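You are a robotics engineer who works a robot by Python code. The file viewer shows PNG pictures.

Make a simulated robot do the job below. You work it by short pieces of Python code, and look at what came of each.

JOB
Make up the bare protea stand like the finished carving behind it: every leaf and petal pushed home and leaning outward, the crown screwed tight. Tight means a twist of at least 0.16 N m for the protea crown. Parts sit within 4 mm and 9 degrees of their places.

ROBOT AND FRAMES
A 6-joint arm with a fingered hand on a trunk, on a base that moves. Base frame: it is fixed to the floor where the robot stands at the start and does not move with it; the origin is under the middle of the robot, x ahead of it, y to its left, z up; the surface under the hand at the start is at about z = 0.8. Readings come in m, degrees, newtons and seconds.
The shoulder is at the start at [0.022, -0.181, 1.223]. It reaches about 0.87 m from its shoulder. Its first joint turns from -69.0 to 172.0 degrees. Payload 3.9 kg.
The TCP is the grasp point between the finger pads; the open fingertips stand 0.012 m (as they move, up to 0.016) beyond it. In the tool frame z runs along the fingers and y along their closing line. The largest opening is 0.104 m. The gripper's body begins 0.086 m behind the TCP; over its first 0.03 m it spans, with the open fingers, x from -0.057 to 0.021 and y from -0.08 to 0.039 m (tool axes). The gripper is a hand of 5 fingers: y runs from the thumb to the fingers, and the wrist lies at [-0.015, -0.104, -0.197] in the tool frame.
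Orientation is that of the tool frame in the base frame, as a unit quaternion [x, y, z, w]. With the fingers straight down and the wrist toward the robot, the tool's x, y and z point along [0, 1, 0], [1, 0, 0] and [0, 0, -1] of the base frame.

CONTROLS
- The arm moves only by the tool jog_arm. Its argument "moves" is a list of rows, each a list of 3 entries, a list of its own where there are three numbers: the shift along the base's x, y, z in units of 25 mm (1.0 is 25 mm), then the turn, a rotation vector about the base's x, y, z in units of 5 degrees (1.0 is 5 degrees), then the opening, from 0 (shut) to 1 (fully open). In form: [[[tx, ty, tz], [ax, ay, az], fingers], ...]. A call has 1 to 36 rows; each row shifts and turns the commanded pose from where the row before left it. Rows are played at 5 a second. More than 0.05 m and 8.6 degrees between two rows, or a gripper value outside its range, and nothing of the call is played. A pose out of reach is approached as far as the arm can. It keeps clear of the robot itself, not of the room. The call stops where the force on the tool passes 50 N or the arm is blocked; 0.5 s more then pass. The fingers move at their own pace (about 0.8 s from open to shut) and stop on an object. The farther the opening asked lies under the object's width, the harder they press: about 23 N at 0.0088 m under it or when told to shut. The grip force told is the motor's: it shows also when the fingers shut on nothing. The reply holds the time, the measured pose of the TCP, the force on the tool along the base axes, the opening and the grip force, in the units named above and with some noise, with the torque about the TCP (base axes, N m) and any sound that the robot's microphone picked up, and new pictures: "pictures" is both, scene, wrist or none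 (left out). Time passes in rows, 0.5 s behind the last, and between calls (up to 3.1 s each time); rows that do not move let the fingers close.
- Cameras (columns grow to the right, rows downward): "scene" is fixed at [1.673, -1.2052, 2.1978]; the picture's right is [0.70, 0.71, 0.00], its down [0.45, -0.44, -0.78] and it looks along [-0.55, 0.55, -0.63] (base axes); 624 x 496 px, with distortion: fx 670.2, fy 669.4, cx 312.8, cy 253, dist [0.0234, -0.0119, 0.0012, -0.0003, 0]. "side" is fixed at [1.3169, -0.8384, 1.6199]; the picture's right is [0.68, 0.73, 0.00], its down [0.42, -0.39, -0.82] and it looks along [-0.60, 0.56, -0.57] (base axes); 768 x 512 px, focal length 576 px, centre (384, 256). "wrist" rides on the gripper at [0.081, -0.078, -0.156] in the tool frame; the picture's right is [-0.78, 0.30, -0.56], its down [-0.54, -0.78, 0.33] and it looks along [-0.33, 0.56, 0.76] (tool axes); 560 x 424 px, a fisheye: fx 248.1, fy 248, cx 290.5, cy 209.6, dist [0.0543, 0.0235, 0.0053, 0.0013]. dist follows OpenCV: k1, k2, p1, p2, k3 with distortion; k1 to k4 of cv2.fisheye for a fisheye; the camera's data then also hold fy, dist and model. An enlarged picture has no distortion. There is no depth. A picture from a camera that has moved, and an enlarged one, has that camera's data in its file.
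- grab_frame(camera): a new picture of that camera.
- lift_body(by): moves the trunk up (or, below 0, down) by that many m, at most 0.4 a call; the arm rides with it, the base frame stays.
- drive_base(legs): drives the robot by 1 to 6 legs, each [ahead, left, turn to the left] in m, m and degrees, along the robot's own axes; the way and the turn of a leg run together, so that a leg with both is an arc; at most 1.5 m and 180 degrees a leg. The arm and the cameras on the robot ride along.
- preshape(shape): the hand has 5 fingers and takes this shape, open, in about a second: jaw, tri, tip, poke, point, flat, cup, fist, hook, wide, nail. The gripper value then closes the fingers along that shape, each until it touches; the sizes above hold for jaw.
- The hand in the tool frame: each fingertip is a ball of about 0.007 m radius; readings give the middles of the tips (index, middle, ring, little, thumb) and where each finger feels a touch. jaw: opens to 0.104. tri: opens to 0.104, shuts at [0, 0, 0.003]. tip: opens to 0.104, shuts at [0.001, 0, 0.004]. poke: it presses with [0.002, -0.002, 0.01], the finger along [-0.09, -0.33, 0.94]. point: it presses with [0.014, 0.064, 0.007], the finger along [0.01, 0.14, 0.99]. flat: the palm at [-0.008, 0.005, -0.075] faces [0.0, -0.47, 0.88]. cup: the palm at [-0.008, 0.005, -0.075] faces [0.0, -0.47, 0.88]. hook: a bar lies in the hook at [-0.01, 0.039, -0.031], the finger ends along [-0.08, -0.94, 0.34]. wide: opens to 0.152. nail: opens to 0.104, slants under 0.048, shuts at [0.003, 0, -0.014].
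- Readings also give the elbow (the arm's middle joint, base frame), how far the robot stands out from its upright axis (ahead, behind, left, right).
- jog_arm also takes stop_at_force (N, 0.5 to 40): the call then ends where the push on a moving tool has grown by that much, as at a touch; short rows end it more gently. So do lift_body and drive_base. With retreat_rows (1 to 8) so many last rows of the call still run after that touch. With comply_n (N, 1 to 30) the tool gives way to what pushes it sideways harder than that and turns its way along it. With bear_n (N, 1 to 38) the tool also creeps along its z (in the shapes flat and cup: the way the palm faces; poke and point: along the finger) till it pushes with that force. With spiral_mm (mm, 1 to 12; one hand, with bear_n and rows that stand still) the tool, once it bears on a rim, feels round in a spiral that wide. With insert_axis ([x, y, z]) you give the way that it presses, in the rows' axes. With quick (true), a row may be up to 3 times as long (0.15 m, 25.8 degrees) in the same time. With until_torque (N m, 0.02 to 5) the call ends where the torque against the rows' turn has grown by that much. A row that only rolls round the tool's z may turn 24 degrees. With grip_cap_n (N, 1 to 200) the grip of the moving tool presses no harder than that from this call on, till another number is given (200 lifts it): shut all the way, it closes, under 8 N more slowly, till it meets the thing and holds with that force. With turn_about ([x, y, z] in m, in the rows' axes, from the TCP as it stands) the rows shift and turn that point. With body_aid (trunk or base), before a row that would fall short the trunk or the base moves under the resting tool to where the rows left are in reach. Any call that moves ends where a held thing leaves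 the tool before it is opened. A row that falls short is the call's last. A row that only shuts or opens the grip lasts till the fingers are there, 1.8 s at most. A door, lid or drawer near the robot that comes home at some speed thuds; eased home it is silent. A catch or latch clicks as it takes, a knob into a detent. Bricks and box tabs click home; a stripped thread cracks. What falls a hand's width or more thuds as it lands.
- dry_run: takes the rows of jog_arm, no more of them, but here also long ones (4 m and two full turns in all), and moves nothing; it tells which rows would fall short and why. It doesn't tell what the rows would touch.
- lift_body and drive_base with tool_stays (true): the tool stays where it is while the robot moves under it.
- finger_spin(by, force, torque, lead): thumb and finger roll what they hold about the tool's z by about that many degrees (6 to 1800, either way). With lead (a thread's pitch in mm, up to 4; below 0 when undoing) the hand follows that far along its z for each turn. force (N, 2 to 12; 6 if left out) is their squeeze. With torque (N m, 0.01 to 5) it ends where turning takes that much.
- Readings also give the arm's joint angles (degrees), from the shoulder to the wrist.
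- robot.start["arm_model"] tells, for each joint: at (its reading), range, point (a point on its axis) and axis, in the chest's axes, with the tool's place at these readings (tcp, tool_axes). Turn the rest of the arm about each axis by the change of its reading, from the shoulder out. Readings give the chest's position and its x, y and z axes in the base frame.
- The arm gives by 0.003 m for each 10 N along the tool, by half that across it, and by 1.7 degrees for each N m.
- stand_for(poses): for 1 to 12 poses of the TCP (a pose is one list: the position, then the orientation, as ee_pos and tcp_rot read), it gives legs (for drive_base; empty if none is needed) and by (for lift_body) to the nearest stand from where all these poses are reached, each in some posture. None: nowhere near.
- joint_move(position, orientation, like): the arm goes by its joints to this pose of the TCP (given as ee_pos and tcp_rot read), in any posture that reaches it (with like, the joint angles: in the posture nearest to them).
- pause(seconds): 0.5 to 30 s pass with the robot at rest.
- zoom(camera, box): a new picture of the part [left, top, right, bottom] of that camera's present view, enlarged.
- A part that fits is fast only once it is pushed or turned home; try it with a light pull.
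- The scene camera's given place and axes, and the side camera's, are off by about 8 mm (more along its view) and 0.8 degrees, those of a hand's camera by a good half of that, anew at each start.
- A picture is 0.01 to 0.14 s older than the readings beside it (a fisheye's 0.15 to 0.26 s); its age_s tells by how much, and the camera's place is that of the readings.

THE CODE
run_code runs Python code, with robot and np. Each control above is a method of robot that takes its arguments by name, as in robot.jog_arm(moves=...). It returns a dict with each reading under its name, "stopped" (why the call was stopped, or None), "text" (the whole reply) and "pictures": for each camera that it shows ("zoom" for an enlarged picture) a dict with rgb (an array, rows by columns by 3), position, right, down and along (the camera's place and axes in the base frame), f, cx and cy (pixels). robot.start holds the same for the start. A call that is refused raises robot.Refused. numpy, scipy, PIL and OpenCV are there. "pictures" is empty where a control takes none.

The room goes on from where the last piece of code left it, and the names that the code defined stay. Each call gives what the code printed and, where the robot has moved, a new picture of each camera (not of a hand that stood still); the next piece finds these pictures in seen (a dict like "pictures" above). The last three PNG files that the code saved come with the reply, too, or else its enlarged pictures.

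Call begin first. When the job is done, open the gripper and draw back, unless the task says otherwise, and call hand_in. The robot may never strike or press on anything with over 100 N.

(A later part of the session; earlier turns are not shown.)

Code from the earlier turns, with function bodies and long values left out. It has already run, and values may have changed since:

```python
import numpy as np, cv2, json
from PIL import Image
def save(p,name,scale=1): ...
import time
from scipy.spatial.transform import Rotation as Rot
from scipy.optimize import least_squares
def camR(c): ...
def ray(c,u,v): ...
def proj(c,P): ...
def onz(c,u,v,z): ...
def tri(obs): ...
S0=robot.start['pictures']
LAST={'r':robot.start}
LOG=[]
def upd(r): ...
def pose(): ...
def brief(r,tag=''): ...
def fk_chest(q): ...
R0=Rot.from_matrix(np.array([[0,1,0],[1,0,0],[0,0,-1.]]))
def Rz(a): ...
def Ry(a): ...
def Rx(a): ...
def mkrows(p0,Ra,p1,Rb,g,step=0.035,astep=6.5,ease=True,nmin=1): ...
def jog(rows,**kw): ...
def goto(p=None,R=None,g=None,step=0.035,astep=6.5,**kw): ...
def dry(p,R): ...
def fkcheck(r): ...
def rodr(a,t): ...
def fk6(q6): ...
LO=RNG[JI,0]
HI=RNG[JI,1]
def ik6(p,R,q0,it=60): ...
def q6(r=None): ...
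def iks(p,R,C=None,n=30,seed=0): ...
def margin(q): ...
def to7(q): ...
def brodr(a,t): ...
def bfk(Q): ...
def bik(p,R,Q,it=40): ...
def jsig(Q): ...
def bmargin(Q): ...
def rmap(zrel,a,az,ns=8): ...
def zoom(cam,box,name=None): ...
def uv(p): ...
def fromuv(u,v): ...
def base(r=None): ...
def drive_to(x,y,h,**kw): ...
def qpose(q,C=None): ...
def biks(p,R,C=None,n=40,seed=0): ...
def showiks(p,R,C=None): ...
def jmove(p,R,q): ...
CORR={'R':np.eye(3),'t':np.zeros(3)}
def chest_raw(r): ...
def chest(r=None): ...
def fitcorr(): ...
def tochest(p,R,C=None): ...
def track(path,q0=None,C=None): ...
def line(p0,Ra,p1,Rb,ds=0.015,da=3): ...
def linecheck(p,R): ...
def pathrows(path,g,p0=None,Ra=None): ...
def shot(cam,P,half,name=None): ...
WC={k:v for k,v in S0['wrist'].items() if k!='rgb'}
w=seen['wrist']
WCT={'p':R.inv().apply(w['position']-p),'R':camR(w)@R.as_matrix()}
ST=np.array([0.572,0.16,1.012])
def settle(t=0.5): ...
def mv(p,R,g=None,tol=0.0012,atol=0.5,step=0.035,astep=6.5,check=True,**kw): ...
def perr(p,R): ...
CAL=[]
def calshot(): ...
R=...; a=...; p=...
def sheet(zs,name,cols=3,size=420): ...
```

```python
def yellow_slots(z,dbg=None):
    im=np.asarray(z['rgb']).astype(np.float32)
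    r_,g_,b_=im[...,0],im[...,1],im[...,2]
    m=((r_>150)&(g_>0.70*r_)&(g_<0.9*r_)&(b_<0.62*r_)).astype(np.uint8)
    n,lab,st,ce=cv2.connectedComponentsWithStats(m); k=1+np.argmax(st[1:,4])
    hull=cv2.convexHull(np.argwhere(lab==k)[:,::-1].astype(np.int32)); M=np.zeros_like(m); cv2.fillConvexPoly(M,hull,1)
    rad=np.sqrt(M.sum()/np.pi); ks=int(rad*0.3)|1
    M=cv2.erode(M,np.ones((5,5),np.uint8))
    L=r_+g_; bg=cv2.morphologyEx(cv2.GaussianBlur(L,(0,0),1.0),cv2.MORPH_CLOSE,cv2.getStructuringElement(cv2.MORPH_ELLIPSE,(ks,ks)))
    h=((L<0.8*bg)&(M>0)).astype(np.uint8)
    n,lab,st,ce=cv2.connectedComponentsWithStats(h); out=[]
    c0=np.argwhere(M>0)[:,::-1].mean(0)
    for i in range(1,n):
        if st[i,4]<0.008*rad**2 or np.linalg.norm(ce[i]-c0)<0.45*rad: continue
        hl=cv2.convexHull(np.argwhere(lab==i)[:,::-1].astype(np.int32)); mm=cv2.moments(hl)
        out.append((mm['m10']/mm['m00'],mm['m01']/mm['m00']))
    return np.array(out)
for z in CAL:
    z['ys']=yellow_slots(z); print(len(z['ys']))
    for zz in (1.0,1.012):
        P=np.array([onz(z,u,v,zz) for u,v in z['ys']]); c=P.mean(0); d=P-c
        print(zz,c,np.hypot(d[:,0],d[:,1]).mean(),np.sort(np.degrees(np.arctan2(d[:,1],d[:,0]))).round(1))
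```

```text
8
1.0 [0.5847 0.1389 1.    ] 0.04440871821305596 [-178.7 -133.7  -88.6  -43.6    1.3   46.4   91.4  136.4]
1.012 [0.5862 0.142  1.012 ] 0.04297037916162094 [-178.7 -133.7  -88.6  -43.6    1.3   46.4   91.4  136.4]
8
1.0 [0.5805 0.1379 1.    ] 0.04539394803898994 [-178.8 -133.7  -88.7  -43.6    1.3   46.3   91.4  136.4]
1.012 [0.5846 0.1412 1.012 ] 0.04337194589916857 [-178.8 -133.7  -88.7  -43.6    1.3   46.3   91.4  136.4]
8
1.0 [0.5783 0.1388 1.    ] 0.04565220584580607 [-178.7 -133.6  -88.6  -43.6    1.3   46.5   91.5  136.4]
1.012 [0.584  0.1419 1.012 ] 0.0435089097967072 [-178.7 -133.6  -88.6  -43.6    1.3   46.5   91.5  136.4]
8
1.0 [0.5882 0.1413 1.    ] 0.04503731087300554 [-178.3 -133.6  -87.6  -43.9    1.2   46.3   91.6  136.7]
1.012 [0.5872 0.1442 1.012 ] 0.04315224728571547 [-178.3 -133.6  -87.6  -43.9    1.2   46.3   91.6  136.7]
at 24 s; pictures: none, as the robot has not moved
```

```python
ST=np.array([0.586,0.143,1.018])
def pick_q(p,R,pref=None,C=None,minm=5):
    s=[q for q in biks(p,R,C) if margin(q)>minm]
    if pref is not None: s=[q for q in s if pref(q)]
    if not s: return None
    return max(s,key=lambda q:min(margin(q),25)/25+min(jsig(q[None])[0],0.07)/0.07)
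p,R=pose(); mv(p+[0,0,0.07],R,check=False)
def view(az,a,tp,pref,up=0.07):
    R=Rz(az)*Ry(a)*R0; p=ST-R.apply(tp)
    lc=linecheck(p,R)
    if not(lc and lc[1]>4 and lc[2]>0.03):
        q=pick_q(p+[0,0,up],R,pref)
        if q is None: print('no',az,a); return
        p0,Ra=pose()
        if p0[2]<1.17: mv(np.r_[p0[:2],1.17],Ra)
        jmove(p+[0,0,up],R,q)
        lc=linecheck(p,R)
        if not(lc and lc[1]>3): p=p+[0,0,up]
    r=mv(p,R); calshot(); print(az,a,q6(),perr(p,R))
eu=lambda q:q[1]>95 and q[3]<0
view(-60,15,[0.03,0.02,0.11],eu)
view(-30,22,[0.02,0.03,0.11],eu)
view(0,36,[0.02,0.03,0.11],eu)
view(180,45,[0.03,0.0,0.11],eu)
view(180,30,[0.03,0.0,0.11],eu)
view(150,36,[0.03,0.0,0.11],eu)
view(120,30,[0.03,0.0,0.11],eu)
view(100,20,[0.03,0.0,0.11],eu)
sheet(CAL[4:],'a.png',4,330)
```

```text
cam in tool [ 0.0828 -0.078  -0.1544]
-60 15 [-26.6 117.7  80.3 -75.6  83.5 -44.7] (array([-0.495 , -0.1745,  0.0718]), array([-0.3436, -0.0881,  0.1582]))
cam in tool [ 0.0812 -0.0785 -0.1553]
-30 22 [-13.  104.6  78.7 -88.3  82.7 -78.4] (array([ 1.3029,  0.3161, -1.3284]), array([-0.1771,  0.0751,  0.2222]))
cam in tool [ 0.0799 -0.0765 -0.1552]
0 36 [ -31.2  109.1   56.2  -57.9   72.9 -132.2] (array([-1.5859,  0.    ,  0.8746]), array([ 0.2331,  0.0757, -0.3313]))
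cam in tool [ 0.0811 -0.0773 -0.1544]
180 45 [-36.6 128.3  90.8 -62.5  52.2  87.4] (array([ 0.1817, -3.5   , -0.2817]), array([-0.1678,  0.0282,  0.1935]))
cam in tool [ 0.0797 -0.0763 -0.1539]
180 30 [-36.6 122.7  77.9 -43.8  62.9  65.2] (array([0.3   , 1.7   , 1.0372]), array([ 0.1928, -0.0768,  0.2194]))
cam in tool [ 0.0803 -0.0776 -0.1548]
150 36 [-46.7 131.   69.2 -36.2  58.5  91.8] (array([0.0941, 0.491 , 0.0081]), array([-0.0097,  0.2476, -0.2845]))
cam in tool [ 0.0804 -0.0769 -0.155 ]
120 30 [-52.1 128.3  55.8 -25.6  61.6 107.9] (array([-0.5808, -0.3314,  0.5372]), array([-0.3706, -0.0168, -0.1293]))
cam in tool [ 0.0812 -0.0769 -0.1561]
100 20 [-42.5 117.3  58.8 -30.3  55.8 122.5] (array([ 0.6888,  1.3399, -1.4662]), array([ 0.1146, -0.0447,  0.2632]))
at 59 s; pictures: scene, wrist, side, a.png
```

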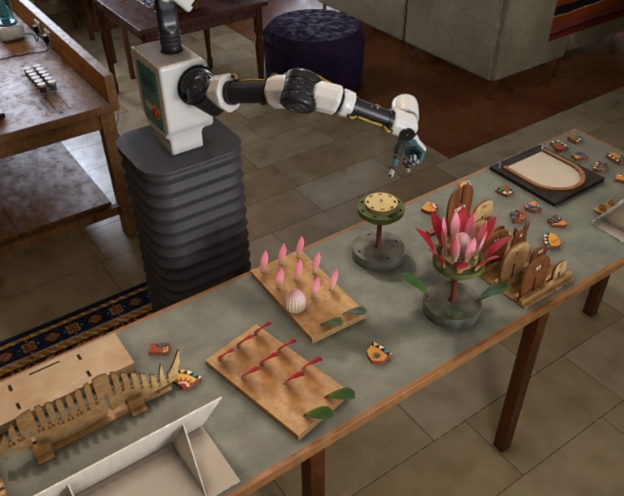

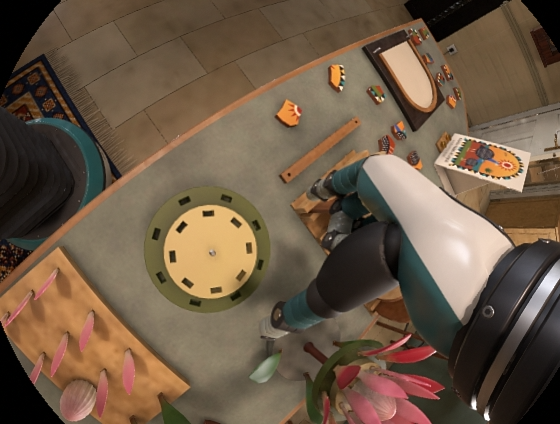

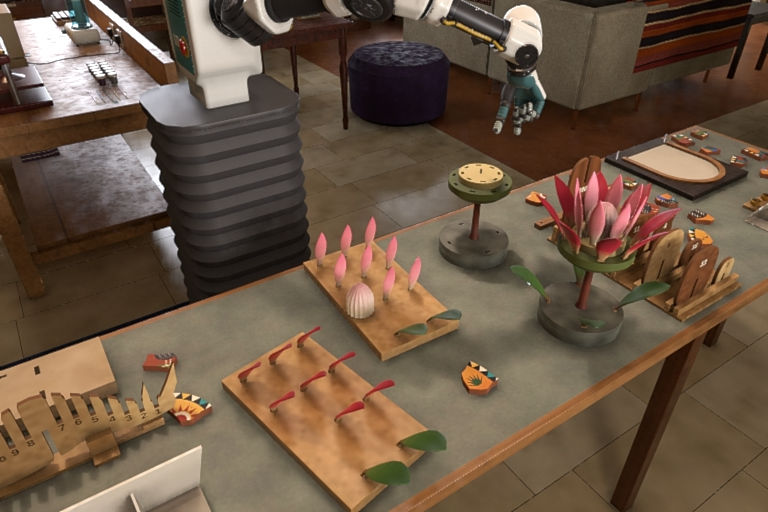

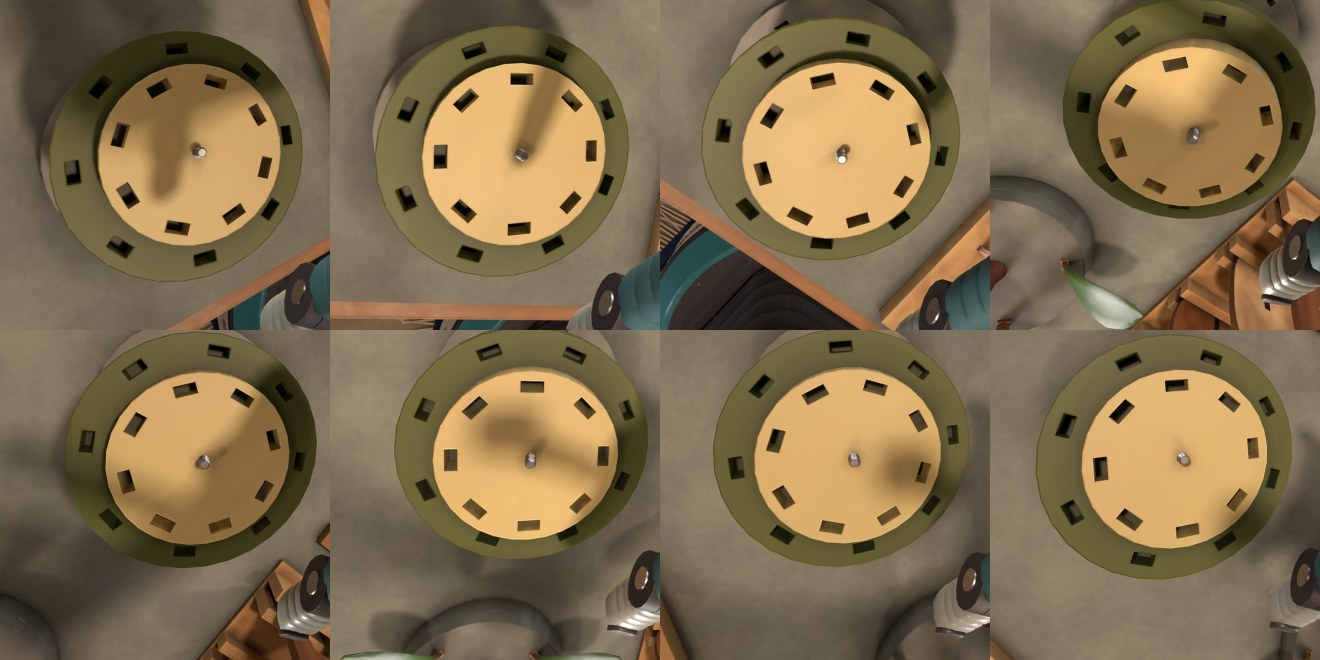

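```python
from scipy.ndimage import map_coordinates, gaussian_filter1d
def rect_img(z,c,az,hw=0.012,ht=0.009,res=0.0001):
    er=np.array([np.cos(np.radians(az)),np.sin(np.radians(az)),0]); et=np.array([-er[1],er[0],0])
    a=np.arange(-hw,hw+1e-9,res); b=np.arange(-ht,ht+1e-9,res)
    P=np.asarray(c)[None,None]+a[None,:,None]*et+b[:,None,None]*er
    px=proj(z,P.reshape(-1,3)).reshape(len(b),len(a),2).astype(np.float32)
    H,W=z['rgb'].shape[:2]
    if px.min()<0 or px[...,0].max()>W-1 or px[...,1].max()>H-1: return None
    return cv2.remap(np.asarray(z['rgb']),px[...,0],px[...,1],cv2.INTER_CUBIC),a,b,er,et
def slot_meas(z,c,az,w=0.0118,t=0.0066,sr=0.003,tolw=0.0009):
    o=rect_img(z,c,az,w/2+sr+0.002,t/2+sr+0.002)
    if o is None: return None
    im,a,b,er,et=o; L=np.log(cv2.GaussianBlur(im.astype(np.float32).sum(2),(0,0),1.5)+25)
    gx=np.clip(np.gradient(L,axis=1),-0.05,0.05); gy=np.clip(np.gradient(L,axis=0),-0.05,0.05)
    nw=int(round(w/1e-4)); nt=int(round(t/1e-4))
    Gx=cv2.blur(gx,(5,nt-10)); Gy=cv2.blur(gy,(nw-10,5))
    sh=lambda A,dy,dx:np.roll(A,(-dy,-dx),(0,1))
    parts=[-sh(Gx,0,-nw//2),sh(Gx,0,nw//2),-sh(Gy,-nt//2,0),sh(Gy,nt//2,0)]
    S=sum(np.sqrt(np.maximum(p_,0)) for p_ in parts)
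    cy,cx=len(b)//2,len(a)//2; n=int(sr/1e-4)
    sub=S[cy-n:cy+n+1,cx-n:cx+n+1]; iy,ix=np.unravel_index(sub.argmax(),sub.shape); iy+=cy-n; ix+=cx-n
    gx=np.gradient(L,axis=1); gy=np.gradient(L,axis=0)
    px=gx[iy-nt//2+6:iy+nt//2-6].mean(0); py=gy[:,ix-nw//2+6:ix+nw//2-6].mean(1); k=int(tolw/1e-4)
    def pk(pr,i0,s):
        seg=s*pr[i0-k:i0+k+1]; j=seg.argmax(); lo,hi=max(0,j-3),min(len(seg),j+4); ww=np.maximum(seg[lo:hi],0)**2
        return i0-k+(np.arange(lo,hi)*ww).sum()/max(ww.sum(),1e-12),seg[j]
    (x0,s0),(x1,s1),(y0,s2),(y1,s3)=pk(px,ix-nw//2,-1),pk(px,ix+nw//2,1),pk(py,iy-nt//2,-1),pk(py,iy+nt//2,1)
    P=np.asarray(c)+(a[0]+(x0+x1)/2*1e-4)*et+(b[0]+(y0+y1)/2*1e-4)*er
    return dict(P=P,w=(x1-x0)*1e-4,t=(y1-y0)*1e-4,s=min(s0,s1,s2,s3),px=proj(z,P)[0],im=im,box=(x0,y0,x1,y1))
def ring(c,rad,az0,n): return [(np.array([c[0]+rad*np.cos(np.radians(az0+k*360/n)),c[1]+rad*np.sin(np.radians(az0+k*360/n)),c[2]]),az0+k*360/n) for k in range(n)]
ims=[]
for z in CAL:
    z['ys']=yellow_slots(z); P=np.array([onz(z,u,v,1.014) for u,v in z['ys']])
    A=np.c_[2*P[:,:2],np.ones(len(P))]; s=np.linalg.lstsq(A,(P[:,:2]**2).sum(1),rcond=None)[0]; c=np.r_[s[:2],1.014]; rad=np.sqrt(s[2]+s[0]**2+s[1]**2)
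    ms=[slot_meas(z,p_,az_) for p_,az_ in ring(c,rad,1.3,8)]; z['ym']=ms
    print(len(P),c,round(rad,4),np.round([m['w']*1e3 for m in ms],1),np.round([m['t']*1e3 for m in ms],1),round(min(m['s'] for m in ms),3))
    for m in ms:
        i=m['im'].copy(); x0,y0,x1,y1=m['box']; cv2.rectangle(i,(int(x0),int(y0)),(int(x1),int(y1)),(0,0,255),1); ims.append(i)
sheet(ims[:48],'a.png',8,170)
```

```text
8 [0.5865 0.1425 1.014 ] 0.0427 [12.4 10.7 12.5 12.3 12.3 12.4 12.4 12.4] [6.3 6.5 6.4 5.8 6.3 6.4 6.4 6.4] 0.129
8 [0.5852 0.1417 1.014 ] 0.043 [12.4 12.4 12.5 12.4 12.4 12.5 12.4 12.3] [6.4 6.4 6.5 6.5 6.4 6.4 6.4 6.4] 0.131
8 [0.585  0.1424 1.014 ] 0.0432 [12.4 12.6 12.3 12.4 12.4 12.4 12.4 12.5] [6.4 6.4 6.5 6.5 6.4 6.3 6.4 6.3] 0.14
8 [0.5869 0.1448 1.014 ] 0.0428 [12.5 12.4 12.4 12.5 12.4 12.4 12.5 12.5] [6.4 6.5 6.5 6.4 6.5 6.4 6.5 6.6] 0.07
6 [0.5824 0.1389 1.014 ] 0.0432 [12.5 11.6 12.6 12.4 12.4 12.6 12.4 12.4] [5.9 6.6 6.5 6.5 6.4 6.5 6.4 6.5] 0.05
8 [0.5831 0.1399 1.014 ] 0.0431 [12.3 11.4 12.5 12.5 12.4 12.5 12.4 12.6] [6.3 6.6 6.5 6.5 6.3 6.5 6.4 6.5] 0.087
8 [0.5849 0.1408 1.014 ] 0.0431 [12.4 12.5 12.6 12.4 12.4 12.6 12.4 12.4] [6.4 6.5 6.5 6.5 6.5 6.4 6.5 6.4] 0.128
8 [0.577 0.146 1.014] 0.043 [12.6 12.6 12.5 12.5 12.6 12.5 12.5 12.5] [6.4 6.3 6.4 6.5 6.4 6.5 6.6 6.6] 0.052
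5 [0.5684 0.1302 1.014 ] 0.0315 [12.  10.9 11.9 12.2 11.  10.9 12.4 13.3] [5.7 5.1 6.7 5.7 6.  5.6 7.  7.2] -0.021
8 [0.5786 0.1481 1.014 ] 0.0431 [12.5 12.6 12.4 12.5 12.5 12.6 12.5 12.5] [6.5 6.5 6.5 6.5 6.4 6.5 6.6 6.6] 0.08
8 [0.5805 0.15   1.014 ] 0.0432 [12.5 12.6 12.4 12.4 12.6 12.5 12.5 12.6] [6.6 6.6 6.6 6.5 6.4 6.6 6.6 6.6] 0.043
8 [0.5813 0.1501 1.014 ] 0.0434 [12.6 12.5 12.4 12.5 12.7 12.4 12.5 12.5] [6.6 6.6 6.6 6.1 6.5 5.8 6.6 6.6] 0.071
at 59 s; pictures: a.png
```

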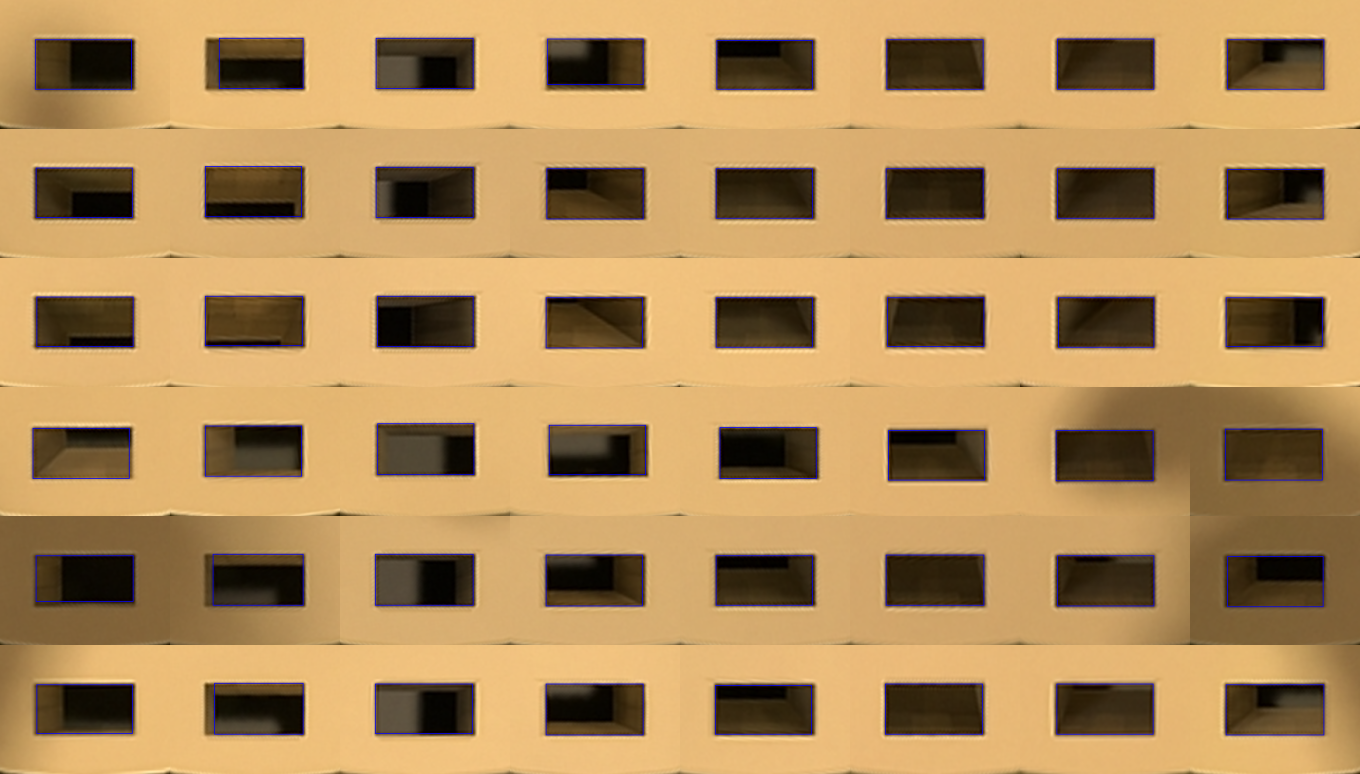

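```python
def slot_meas(z,c,az,w=0.0126,t=0.0066,sr=0.003,tolw=0.0006):
    o=rect_img(z,c,az,w/2+sr+0.002,t/2+sr+0.002)
    if o is None: return None
    im,a,b,er,et=o; I=cv2.GaussianBlur(im.astype(np.float32).sum(2),(0,0),1.5); L=np.log(I+25)
    gx=np.clip(np.gradient(L,axis=1),-0.05,0.05); gy=np.clip(np.gradient(L,axis=0),-0.05,0.05)
    nw=int(round(w/2e-4))*2; nt=int(round(t/2e-4))*2
    Gx=cv2.blur(gx,(5,nt-10)); Gy=cv2.blur(gy,(nw-10,5))
    sh=lambda A,dy,dx:np.roll(A,(-dy,-dx),(0,1))
    parts=[-sh(Gx,0,-nw//2),sh(Gx,0,nw//2),-sh(Gy,-nt//2,0),sh(Gy,nt//2,0)]
    S=sum(np.sqrt(np.maximum(p_,0)) for p_ in parts)
    cy,cx=len(b)//2,len(a)//2; n=int(sr/1e-4)
    sub=S[cy-n:cy+n+1,cx-n:cx+n+1]; iy,ix=np.unravel_index(sub.argmax(),sub.shape); iy+=cy-n; ix+=cx-n
    I=I/np.percentile(I,75); gx=np.gradient(I,axis=1); gy=np.gradient(I,axis=0)
    px=gx[iy-nt//2+6:iy+nt//2-6].mean(0); py=gy[:,ix-nw//2+6:ix+nw//2-6].mean(1); k=int(tolw/1e-4)
    def pk(pr,i0,s):
        seg=s*pr[i0-k:i0+k+1]; j=seg.argmax(); lo,hi=max(0,j-3),min(len(seg),j+4); ww=np.maximum(seg[lo:hi],0)**2
        return i0-k+(np.arange(lo,hi)*ww).sum()/max(ww.sum(),1e-12),seg[j]
    (x0,s0),(x1,s1),(y0,s2),(y1,s3)=pk(px,ix-nw//2,-1),pk(px,ix+nw//2,1),pk(py,iy-nt//2,-1),pk(py,iy+nt//2,1)
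    P=np.asarray(c)+(a[0]+(x0+x1)/2*1e-4)*et+(b[0]+(y0+y1)/2*1e-4)*er
    return dict(P=P,w=(x1-x0)*1e-4,t=(y1-y0)*1e-4,s=min(s0,s1,s2,s3),px=proj(z,P)[0],im=im,box=(x0,y0,x1,y1))
def good(m,w=0.0126,t=0.0066): return m is not None and m['s']>0.015 and abs(m['w']-w)<0.0005 and abs(m['t']-t)<0.0005
for k,z in enumerate(CAL):
    c=np.mean([m['P'] for m in z['ym']],0) if k!=8 else np.array([0.578,0.146,1.014])
    z['ym']=[slot_meas(z,p_,az_) for p_,az_ in ring(c,0.043,1.3,8)]
    print(k,sum(good(m) for m in z['ym']),np.median([m['w'] for m in z['ym']]).round(5),np.median([m['t'] for m in z['ym']]).round(5))
def corr_cam(z,x):
    c={k:v for k,v in z.items() if k in('f','fy','cx','cy','dist','model','rgb')}
    M=camR(z); U,_,Vt=np.linalg.svd(M); M=U@Vt
    c['position']=z['position']+M.T@x[3:6]; c['right'],c['down'],c['along']=Rot.from_rotvec(x[:3]).as_matrix()@M
    return c
def tcp_cam(z,x):
    c=dict(z); p,R=z['tcp']; c['position']=p+R.apply([0.081,-0.077,-0.155]); c['right'],c['down'],c['along']=WCT['R']@R.as_matrix().T
    return corr_cam(c,x)
def ba(fn):
    def res(x,per=False):
        o=[]
        for z in CAL:
            c=fn(z,x[:6]); rg=ring(x[6:9],x[9],x[10],8)
            e=[(proj(c,rg[k][0])[0]-m['px'])/z['f']*np.linalg.norm(rg[k][0]-c['position'])*1000 for k,m in enumerate(z['ym']) if good(m)]
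            o.append(np.array(e))
        if per: return o
        return np.r_[np.concatenate(o).ravel(),x[:3]*10,x[3:6]*20]
    s=least_squares(res,np.r_[np.zeros(6),0.583,0.144,1.014,0.043,1.3],x_scale=[.01]*3+[.005]*7+[1])
    print(np.degrees(s.x[:3]),s.x[3:6]*1000,s.x[6:],s.fun.std())
    print(np.array([e.mean(0) for e in res(s.x,True)]).T.round(2))
    return s.x
xa=ba(corr_cam); xb=ba(tcp_cam)
```

```text
0 8 0.01277 0.00664
1 8 0.01283 0.00668
2 8 0.01286 0.00668
3 8 0.01286 0.00671
4 8 0.01289 0.00673
5 8 0.0129 0.00671
6 8 0.01286 0.0067
7 8 0.01283 0.00666
8 8 0.01281 0.00669
9 8 0.01284 0.00669
10 8 0.01292 0.00674
11 8 0.01295 0.00677
[ 0.2468  0.1811 -0.3763] [-2.7748  3.0083 -1.271 ] [0.5807 0.1444 1.0179 0.0426 0.9198] 0.6397718272595088
[[-0.13 -0.33 -0.42 -0.06  1.3   0.46 -1.    0.61 -0.64  0.4  -0.69  0.52]
 [ 0.34 -0.03 -0.03  0.56  0.41 -1.15 -1.09 -0.14  0.87 -0.67  0.12  0.79]]
[-0.2747 -0.912   0.7729] [-8.5718  3.9513 -3.8184] [0.58   0.1438 1.02   0.0425 2.1258] 0.389135918401333
[[ 0.07 -0.88  0.24  0.09 -0.14 -0.52  0.74 -0.03  0.53 -0.62  0.33  0.17]
 [ 0.07  0.48  0.17 -0.37 -0.39  0.36 -0.27 -0.3  -0.13 -0.17  0.27  0.23]]
at 59 s; pictures: none, as the robot has not moved
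```

```python
XB=xb.copy()
def cal(z): 
    c=tcp_cam(z,XB[:6]); c['tcp']=z['tcp']; return c
CY=XB[6:9].copy()
for zg in (0.998,1.004):
  z=cal(CAL[5]); 
  print(zg,[ (lambda d:(round(np.hypot(d[0],d[1]),4),round(np.degrees(np.arctan2(d[1],d[0])),1)))(onz(z,(u-330)*560/330,v*560/330,zg)-CY) for u,v in [(408,109),(473,50),(555,52),(607,108),(606,184),(552,245),(470,254),(405,199)]])
# camera data against TCP reading
for z in CAL:
    p,R=z['tcp']; M=camR(z)@R.as_matrix()
    print(R.inv().apply(z['position']-p)*1000, Rot.from_matrix(M@WCT['R'].T).as_rotvec(degrees=True), fkcheck(z['rd'])[0]*1000)
```

```text
0.998 [(np.float64(0.0629), np.float64(69.0)), (np.float64(0.064), np.float64(23.9)), (np.float64(0.0659), np.float64(-21.0)), (np.float64(0.0667), np.float64(-65.6)), (np.float64(0.0666), np.float64(-109.7)), (np.float64(0.0659), np.float64(-154.5)), (np.float64(0.0643), np.float64(161.1)), (np.float64(0.0635), np.float64(115.5))]
1.004 [(np.float64(0.063), np.float64(68.8)), (np.float64(0.0638), np.float64(24.7)), (np.float64(0.0648), np.float64(-19.8)), (np.float64(0.0646), np.float64(-64.6)), (np.float64(0.0639), np.float64(-109.5)), (np.float64(0.0634), np.float64(-155.3)), (np.float64(0.0628), np.float64(159.8)), (np.float64(0.0631), np.float64(114.5))]
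[  81.6525  -75.0313 -155.829 ] [-0.1029 -0.0789 -0.0385] [ 12.6521 -10.6664  -6.8883]
[  81.8411  -76.482  -155.1416] [-0.0504  0.0085 -0.0295] [10.017  -9.6011 -7.2506]
[  79.9463  -76.3727 -155.3623] [-0.1748  0.0602  0.0519] [ 9.6625 -9.732  -7.7243]
[  82.5446  -75.2679 -154.7347] [-0.0537 -0.0649  0.0584] [10.9125 -9.0849 -6.3   ]
[  82.8363  -77.9824 -154.4315] [-0.2133  0.0529 -0.0553] [10.1014 -9.3429 -5.8619]
[  81.2399  -78.4861 -155.2833] [-0.1064  0.1529 -0.1797] [ 9.9209 -9.591  -5.8542]
[  79.8657  -76.5104 -155.1814] [-0.2074 -0.0517  0.0956] [ 11.6864 -10.4384  -7.5175]
[  81.0967  -77.274  -154.4252] [-0.1474 -0.0115  0.0444] [ 8.6748 -9.9548 -6.1574]
[  79.6818  -76.3224 -153.9476] [-0.1427  0.0076 -0.0496] [ 9.354  -9.7726 -5.6569]
[  80.3019  -77.5947 -154.7601] [-0.0907  0.1398  0.0216] [  9.0068 -10.143   -5.1883]
[  80.4159  -76.9428 -155.0251] [-0.0587 -0.197   0.1256] [ 11.0974 -10.4905  -5.0407]
[  81.2299  -76.9227 -156.1328] [ 0.0059 -0.0285 -0.051 ] [ 10.3024 -11.0391  -6.0163]
at 59 s; pictures: none, as the robot has not moved
```

```python
for z in CAL:
    c=cal(z)
    z['gm']=[slot_meas(c,p_,az_) for p_,az_ in ring([CY[0],CY[1],1.006],0.0637,XB[10]+22.5,8)]
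    z['ym']=[slot_meas(c,p_,az_) for p_,az_ in ring(CY,XB[9],XB[10],8)]
    print(sum(good(m) for m in z['ym']),sum(good(m) for m in z['gm']),end=' | ')
def ba2():
    def res(x,per=False):
        o=[]
        for z in CAL:
            c=tcp_cam(z,x[:6]); rg=ring(x[6:9],x[9],x[10],8)+ring([x[6],x[7],x[11]],x[12],x[13],8)
            e=[(proj(c,rg[k][0])[0]-m['px'])/z['f']*np.linalg.norm(rg[k][0]-c['position'])*1000 for k,m in enumerate(z['ym']+z['gm']) if good(m)]
            o.append(np.array(e))
        if per: return o
        return np.r_[np.concatenate([np.r_[(e-e.mean(0)).ravel()*4,e.mean(0)*2] for e in o]),x[:3]*10,x[3:6]*20]
    s=least_squares(res,np.r_[XB,1.006,0.0637,XB[10]+22.5],x_scale=[.01]*3+[.005]*7+[1,.005,.005,1],loss='soft_l1')
    print(np.degrees(s.x[:3]),s.x[3:6]*1000,s.x[6:],s.fun.std())
    print(np.array([np.r_[e.mean(0),(e-e.mean(0)).std()] for e in res(s.x,True)]).T.round(2))
    return s.x
x2=ba2()
```

```text
8 5 | 8 2 | 8 3 | 8 7 | 8 7 | 8 7 | 8 6 | 8 5 | 8 8 | 8 7 | 8 7 | 8 5 | [-0.2256 -0.2722  0.5825] [-5.0841  4.2065 -3.4409] [ 0.58    0.1438  1.0211  0.0423  1.9417  1.004   0.0635 24.4269] 0.45951910485386344
[[ 0.93 -1.09 -0.1  -0.   -0.02 -0.39  0.72 -0.36  0.37 -0.86  0.14  0.01]
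 [-0.07  0.58  0.38 -0.56 -0.74  0.14 -0.24 -0.05 -0.17 -0.1   0.24  0.03]
 [ 0.06  0.06  0.09  0.08  0.1   0.14  0.14  0.08  0.07  0.1   0.12  0.12]]
at 59 s; pictures: none, as the robot has not moved
```

```python
XB[:]=x2[:11]
STAND=dict(c=x2[6:8].copy(),zy=x2[8],ry=x2[9],ay=x2[10],zg=x2[11],rg=x2[12],ag=x2[13])
def fkcheck(r):
    p,R=qpose(q6(r),chest(r)); return p-np.array(r['ee_pos']),(R*Rot.from_quat(r['tcp_rot']).inv()).as_rotvec(degrees=True)
fitcorr()
def chest_at(x,y,h,dz=0.0):
    b=base(); Cp,Cr=chest(); M=Rz(h-b[2]).as_matrix()
    return np.array([x,y,dz])+M@(Cp-[b[0],b[1],0]),M@Cr
LEGS=[(0.412,0.545),(0.412,-0.335),(0.412,-1.215)]
def base_ok(u,v,h):
    if min(np.hypot(u-a,v-b) for a,b in LEGS)<0.355: return False
    d=np.radians(h-80.3); ext=0.07+0.11*(abs(np.cos(d))+abs(np.sin(d)))
    return u+ext<0.377-0.03
SEEDS=np.array([[-25,120,80,-60,65,0],[-25,120,90,120,-60,0],[10,55,80,-125,90,0],[10,50,95,50,-95,0]],float)
def score_q(Q): 
    m=np.minimum(Q-LO,HI-Q); m=(m/np.array([1,1,1.5,1,1,1])).min(1)
    return np.minimum(np.minimum(m,22)/22,jsig(Q)/0.07)
def plan(poses,us=None,vs=None,hs=None,dz=0.0,branches=(0,1,2,3),top=5,cands=None):
    if cands is None:
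        us=np.arange(-0.12,0.171,0.04) if us is None else us
        v0=uv(poses[0][0])[1]
        vs=np.arange(v0-0.7,v0+0.2,0.05) if vs is None else vs
        hs=[80.3] if hs is None else hs
        cands=[(u,v,h) for u in us for v in vs for h in hs if base_ok(u,v,h)]
    Cs=[chest_at(*fromuv(u,v),h,dz) for u,v,h in cands]
    Cp=np.array([c[0] for c in Cs]); Cr=np.array([c[1] for c in Cs])
    seeds=np.array([np.r_[SEEDS[b][:5],q7] for b in branches for q7 in(-110,0,110)]); br=[b for b in branches for _ in range(3)]
    ns=len(seeds); Q=np.tile(seeds,(len(cands),1)); sc=np.full(len(Q),9.); Q0=None; idx=np.arange(len(Q))
    for k,(p,R) in enumerate(poses):
        pc=np.einsum('nji,nj->ni',Cr,p-Cp); Rc=Cr.transpose(0,2,1)@R.as_matrix()
        Qn,ok=bik(pc[idx//ns],Rc[idx//ns],Q[idx],30 if k==0 else 15)
        if k: ok&=np.abs(Qn-Q[idx]).max(1)<70
        Q[idx]=Qn; sc[idx]=np.where(ok,np.minimum(sc[idx],score_q(Qn)),-1)
        if k==0: Q0=Q.copy()
        idx=idx[ok]
        if len(idx)==0: return []
    out=[]
    for i in np.argsort(-sc):
        if sc[i]<0: break
        if any(o[1]==cands[i//ns] and np.abs(o[2]-Q0[i]).max()<3 for o in out): continue
        out.append((float(sc[i]),cands[i//ns],Q0[i]))
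        if len(out)>=top: break
    return out
def showplan(o):
    for s,c,q in o: print('  %.2f'%s,np.round(c,3),np.round(q))
t0=time.time()
for nm,c in (('t1',[0.52,-0.17,0.86]),('t1far',[0.7,-0.21,0.86]),('t2',[0.68,-0.47,0.86]),('t2far',[0.9,-0.46,0.86])):
    R=Ry(25)*R0; p=np.array(c)-R.apply([0.03,0,0.11])
    print(nm,p); showplan(plan([(p,R)],top=3))
print(time.time()-t0)
```

```text
[-0.0103  0.0085 -0.0007  0.0103  0.0143  0.004 ] 0.002345712999499927 0.0005572322187697762
t1 [ 0.5665 -0.2     0.9597]
  1.00 [ 0.08  -0.502 80.3  ] [  13.   59.   76. -134.   91. -113.]
  1.00 [ 0.04  -0.502 80.3  ] [  16.   60.   67. -134.   88. -120.]
  1.00 [ 0.    -0.502 80.3  ] [  21.   60.   58. -136.   86. -127.]
t1far [ 0.7465 -0.24    0.9597]
  0.60 [ 0.08  -0.461 80.3  ] [  29.   64.   33. -135.   76. -148.]
  0.57 [ 0.08  -0.461 80.3  ] [ 24.  57.  53.  40. -84.  51.]
  0.42 [ 0.04  -0.411 80.3  ] [ 19.  63.  49.  49. -79.  46.]
t2 [ 0.7265 -0.5     0.9597]
  0.82 [ 0.16 -0.77 80.3 ] [  31.   59.   43. -141.   82. -138.]
  0.79 [ 0.16 -0.72 80.3 ] [  11.   68.   54. -123.   78. -132.]
  0.76 [ 0.16 -0.77 80.3 ] [ 28.  50.  60.  32. -89.  57.]
t2far [ 0.9465 -0.49    0.9597]
1.6741647720336914
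at 59 s; pictures: none, as the robot has not moved
```

```python
p,R=pose(); mv(np.r_[p[:2],1.2],R)
x,y=fromuv(0.03,-0.50); r=drive_to(x,y,80.3); brief(r); print(base(),r['stands out'])
R=Ry(25)*R0; p=np.array([0.56,-0.2,1.08]); s=showiks(p,R); showiks(p-[0,0,0.1],R)
```

```text
t 62.8 p [ 0.5816 -0.1617  1.1991] q [-0.088  0.981 -0.173  0.016] F [0.6, -0.7, -1.1] T [-0.02, 0.01, -0.01] gap 0.1043 gf 0.1 stop None
[-0.0498 -0.496  80.5   ] [0.506, 0.319, 0.286, 0.698]
[ 0.56 -0.2   1.08] [([20, 71, 75, -125, 99, -117], 16, 0.054), ([16, 64, 95, 53, -107, 82], 8, 0.038), ([-31, 111, 73, -73, 61, -111], 35, 0.057), ([-25, 109, 98, 91, -63, 95], 38, 0.04)]
[ 0.56 -0.2   0.98] [([14, 64, 70, -129, 89, -118], 26, 0.07), ([11, 55, 89, 42, -97, 78], 18, 0.058), ([-54, 117, 69, -59, 42, -114], 12, 0.059), ([-50, 119, 93, 96, -39, 100], 16, 0.044)]
at 63 s; pictures: scene, wrist, side
```

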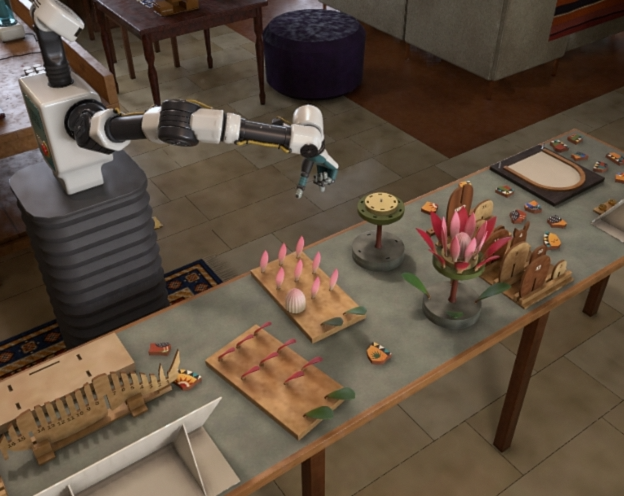

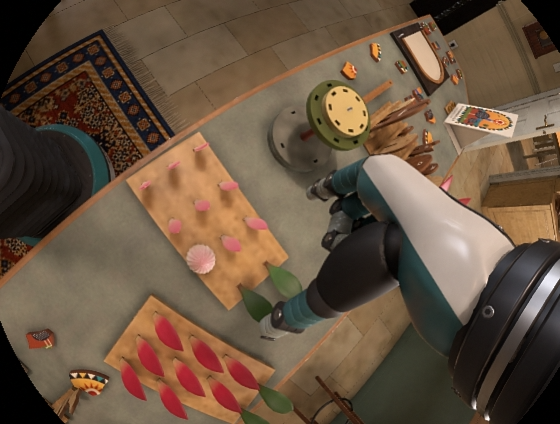

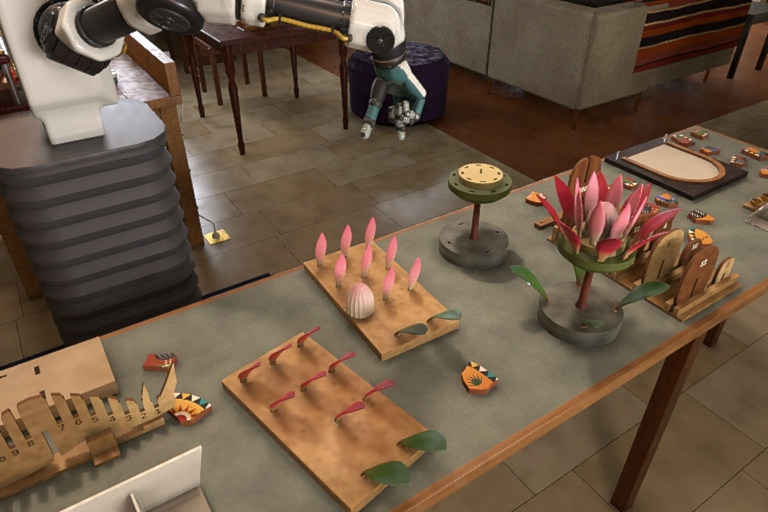

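```python
def wcam():
    c=dict(WC); c['tcp']=pose(); c.update(right=np.array([1,0,0.]),down=np.array([0,1.,0]),along=np.array([0,0,1.])); return cal(c)
def shot(cam,P,half,name=None):
    if cam=='wrist': c=wcam(); W,H=560,424
    else: c=FIX[cam]; H,W=S0[cam]['rgb'].shape[:2]
    u,v=proj(c,P)[0]; d=np.linalg.norm(np.asarray(P)-c['position']); h=max(half/d*c['f'],8)
    hx=h*(1.5 if cam=='side' else 1.258 if cam=='scene' else 1)
    if not(0<u<W and 0<v<H): return None
    box=[max(0,u-hx),max(0,v-h),min(W,u+hx),min(H,v+h)]
    z=zoom(cam,box,name); z['cam']=cam; z['tcp']=pose(); z['rd']=LOG[-1]
    return z
def cc(z):
    if z['cam']=='wrist': return cal(z)
    c=dict(z); c.update({k:FIX[z['cam']][k] for k in('position','right','down','along')}); return c
FIX={k:{a:b for a,b in S0[k].items() if a!='rgb'} for k in('side','scene')}
settle()
c=wcam()
print([onz(c,u,v,0.82) for u,v in [(200,132),(127,180),(228,309),(289,259),(151,295),(104,361)]])
V1=dict(t1=shot('wrist',[0.52,-0.16,0.83],0.2,'a.png'),st=shot('wrist',[0.58,0.144,0.92],0.15,'b.png'),t2=shot('wrist',[0.68,-0.47,0.83],0.2,'c.png'))
```

```text
[array([ 0.3961, -0.0323,  0.82  ]), array([ 0.3617, -0.2198,  0.82  ]), array([ 0.7146, -0.2862,  0.82  ]), array([ 0.7563, -0.1018,  0.82  ]), array([ 0.5603, -0.3665,  0.82  ]), array([ 0.5711, -0.5581,  0.82  ])]
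at 63 s; pictures: scene, wrist, side, a.png, b.png, c.png
```

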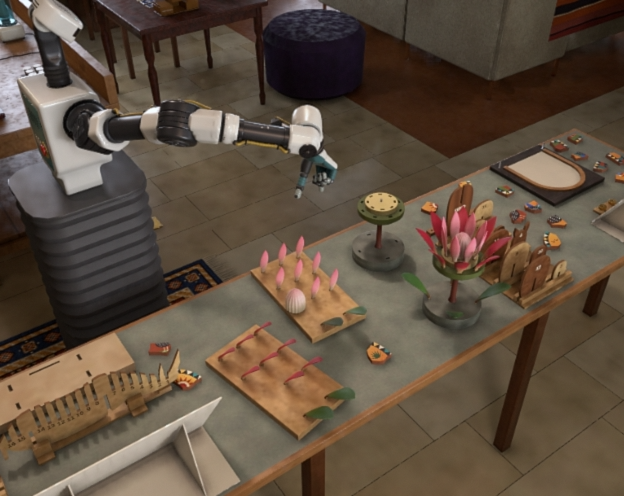

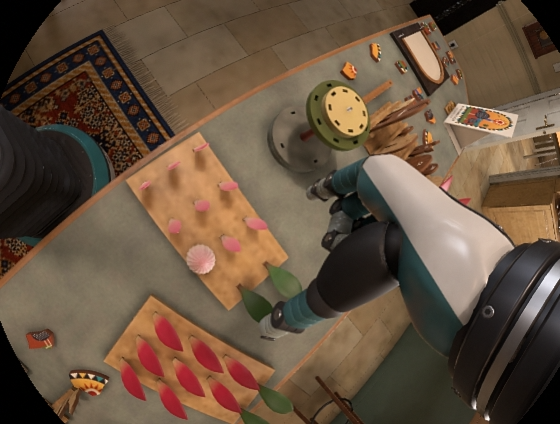

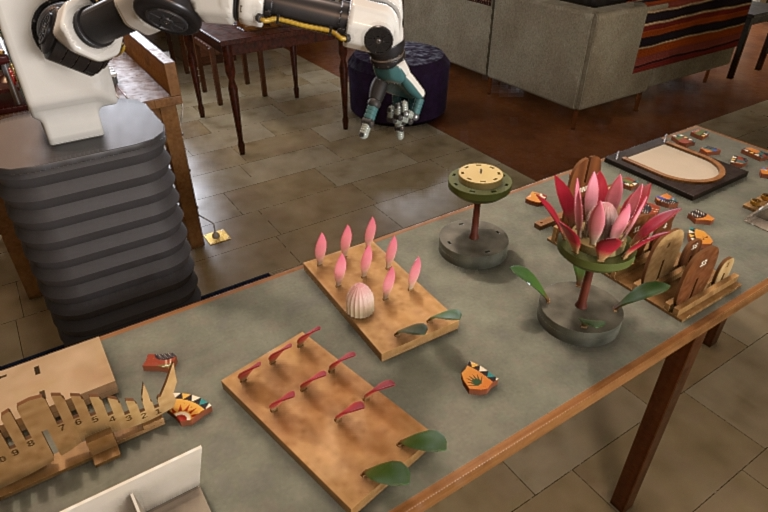

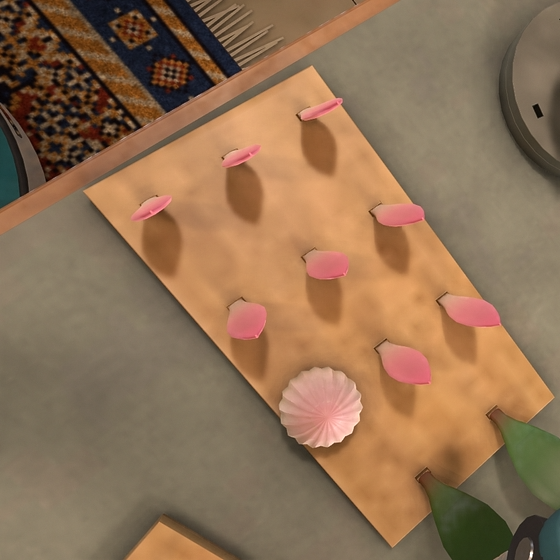

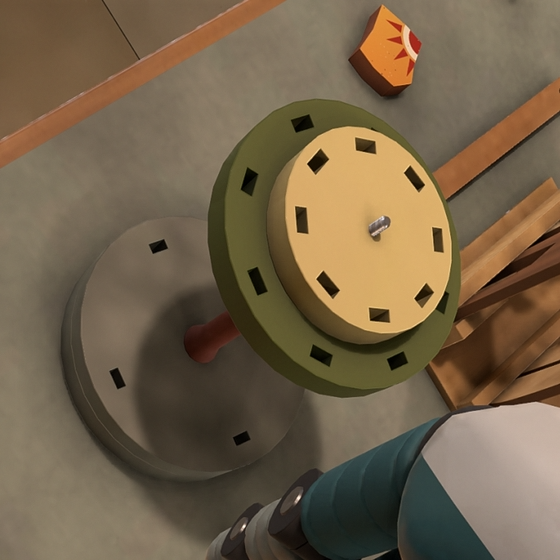

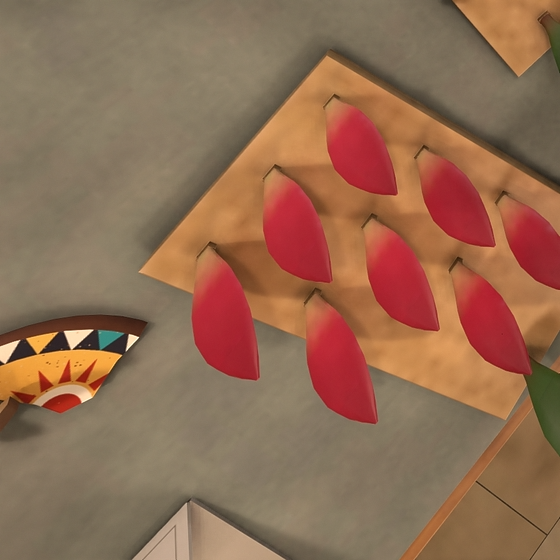

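```python
def stand_fix(z,sr=0.004):
    c=cc(z); S=STAND; out=[]
    for P,az in ring([*S['c'],S['zy']],S['ry'],S['ay'],8)+ring([*S['c'],S['zg']],S['rg'],S['ag'],8):
        m=slot_meas(c,P,az,sr=sr)
        if m is not None and m['s']>0.01 and abs(m['w']-0.0126)<0.0008 and abs(m['t']-0.0066)<0.0008: out.append((m['P']-P)*1000)
    return np.array(out)
print(stand_fix(V1['st']))
c=cc(V1['st'])
for zz in (0.825,0.83,0.835):
    P=np.array([onz(c,u,v,zz) for u,v in [(158,246),(117,378),(241,438)]]); d=P[:,:2]-STAND['c']; print(zz,np.hypot(*d.T),np.degrees(np.arctan2(d[:,1],d[:,0])),(P[0]+P[2])/2)
R=Ry(25)*R0; p=np.array([0.56,-0.2,1.12]); q=pick_q(p,R,lambda q:q[1]<85 and q[3]<0); print(q)
jmove(p,R,q); mv([0.56,-0.2,0.99],R); settle()
V2=dict(t1=shot('wrist',[0.50,-0.15,0.85],0.13,'a.png'),cr=shot('wrist',[0.58,-0.23,0.85],0.06,'b.png'),p=shot('wrist',[0.50,-0.147,0.86],0.055,'c.png'))
```

```text
[[-4.4898  2.8437  0.    ]
 [-4.4265  2.6523  0.    ]
 [-4.3908  2.7185  0.    ]
 [-4.4947  2.9133  0.    ]
 [-4.2222  2.887   0.    ]
 [-4.2927  2.8074  0.    ]
 [-4.5073  2.8032  0.    ]]
0.825 [0.0785 0.0578 0.0653] [ 149.5915 -117.2871   -8.8563] [0.5785 0.1587 0.825 ]
0.83 [0.0768 0.0604 0.0646] [ 151.9038 -116.4979  -11.741 ] [0.5778 0.1553 0.83  ]
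0.835 [0.0753 0.0631 0.0641] [ 154.3139 -115.7747  -14.6831] [0.5771 0.152  0.835 ]
[  26.7775   71.4236   74.6941 -126.498   105.4616 -118.6817]
at 72 s; pictures: scene, wrist, side, a.png, b.png, c.png
```

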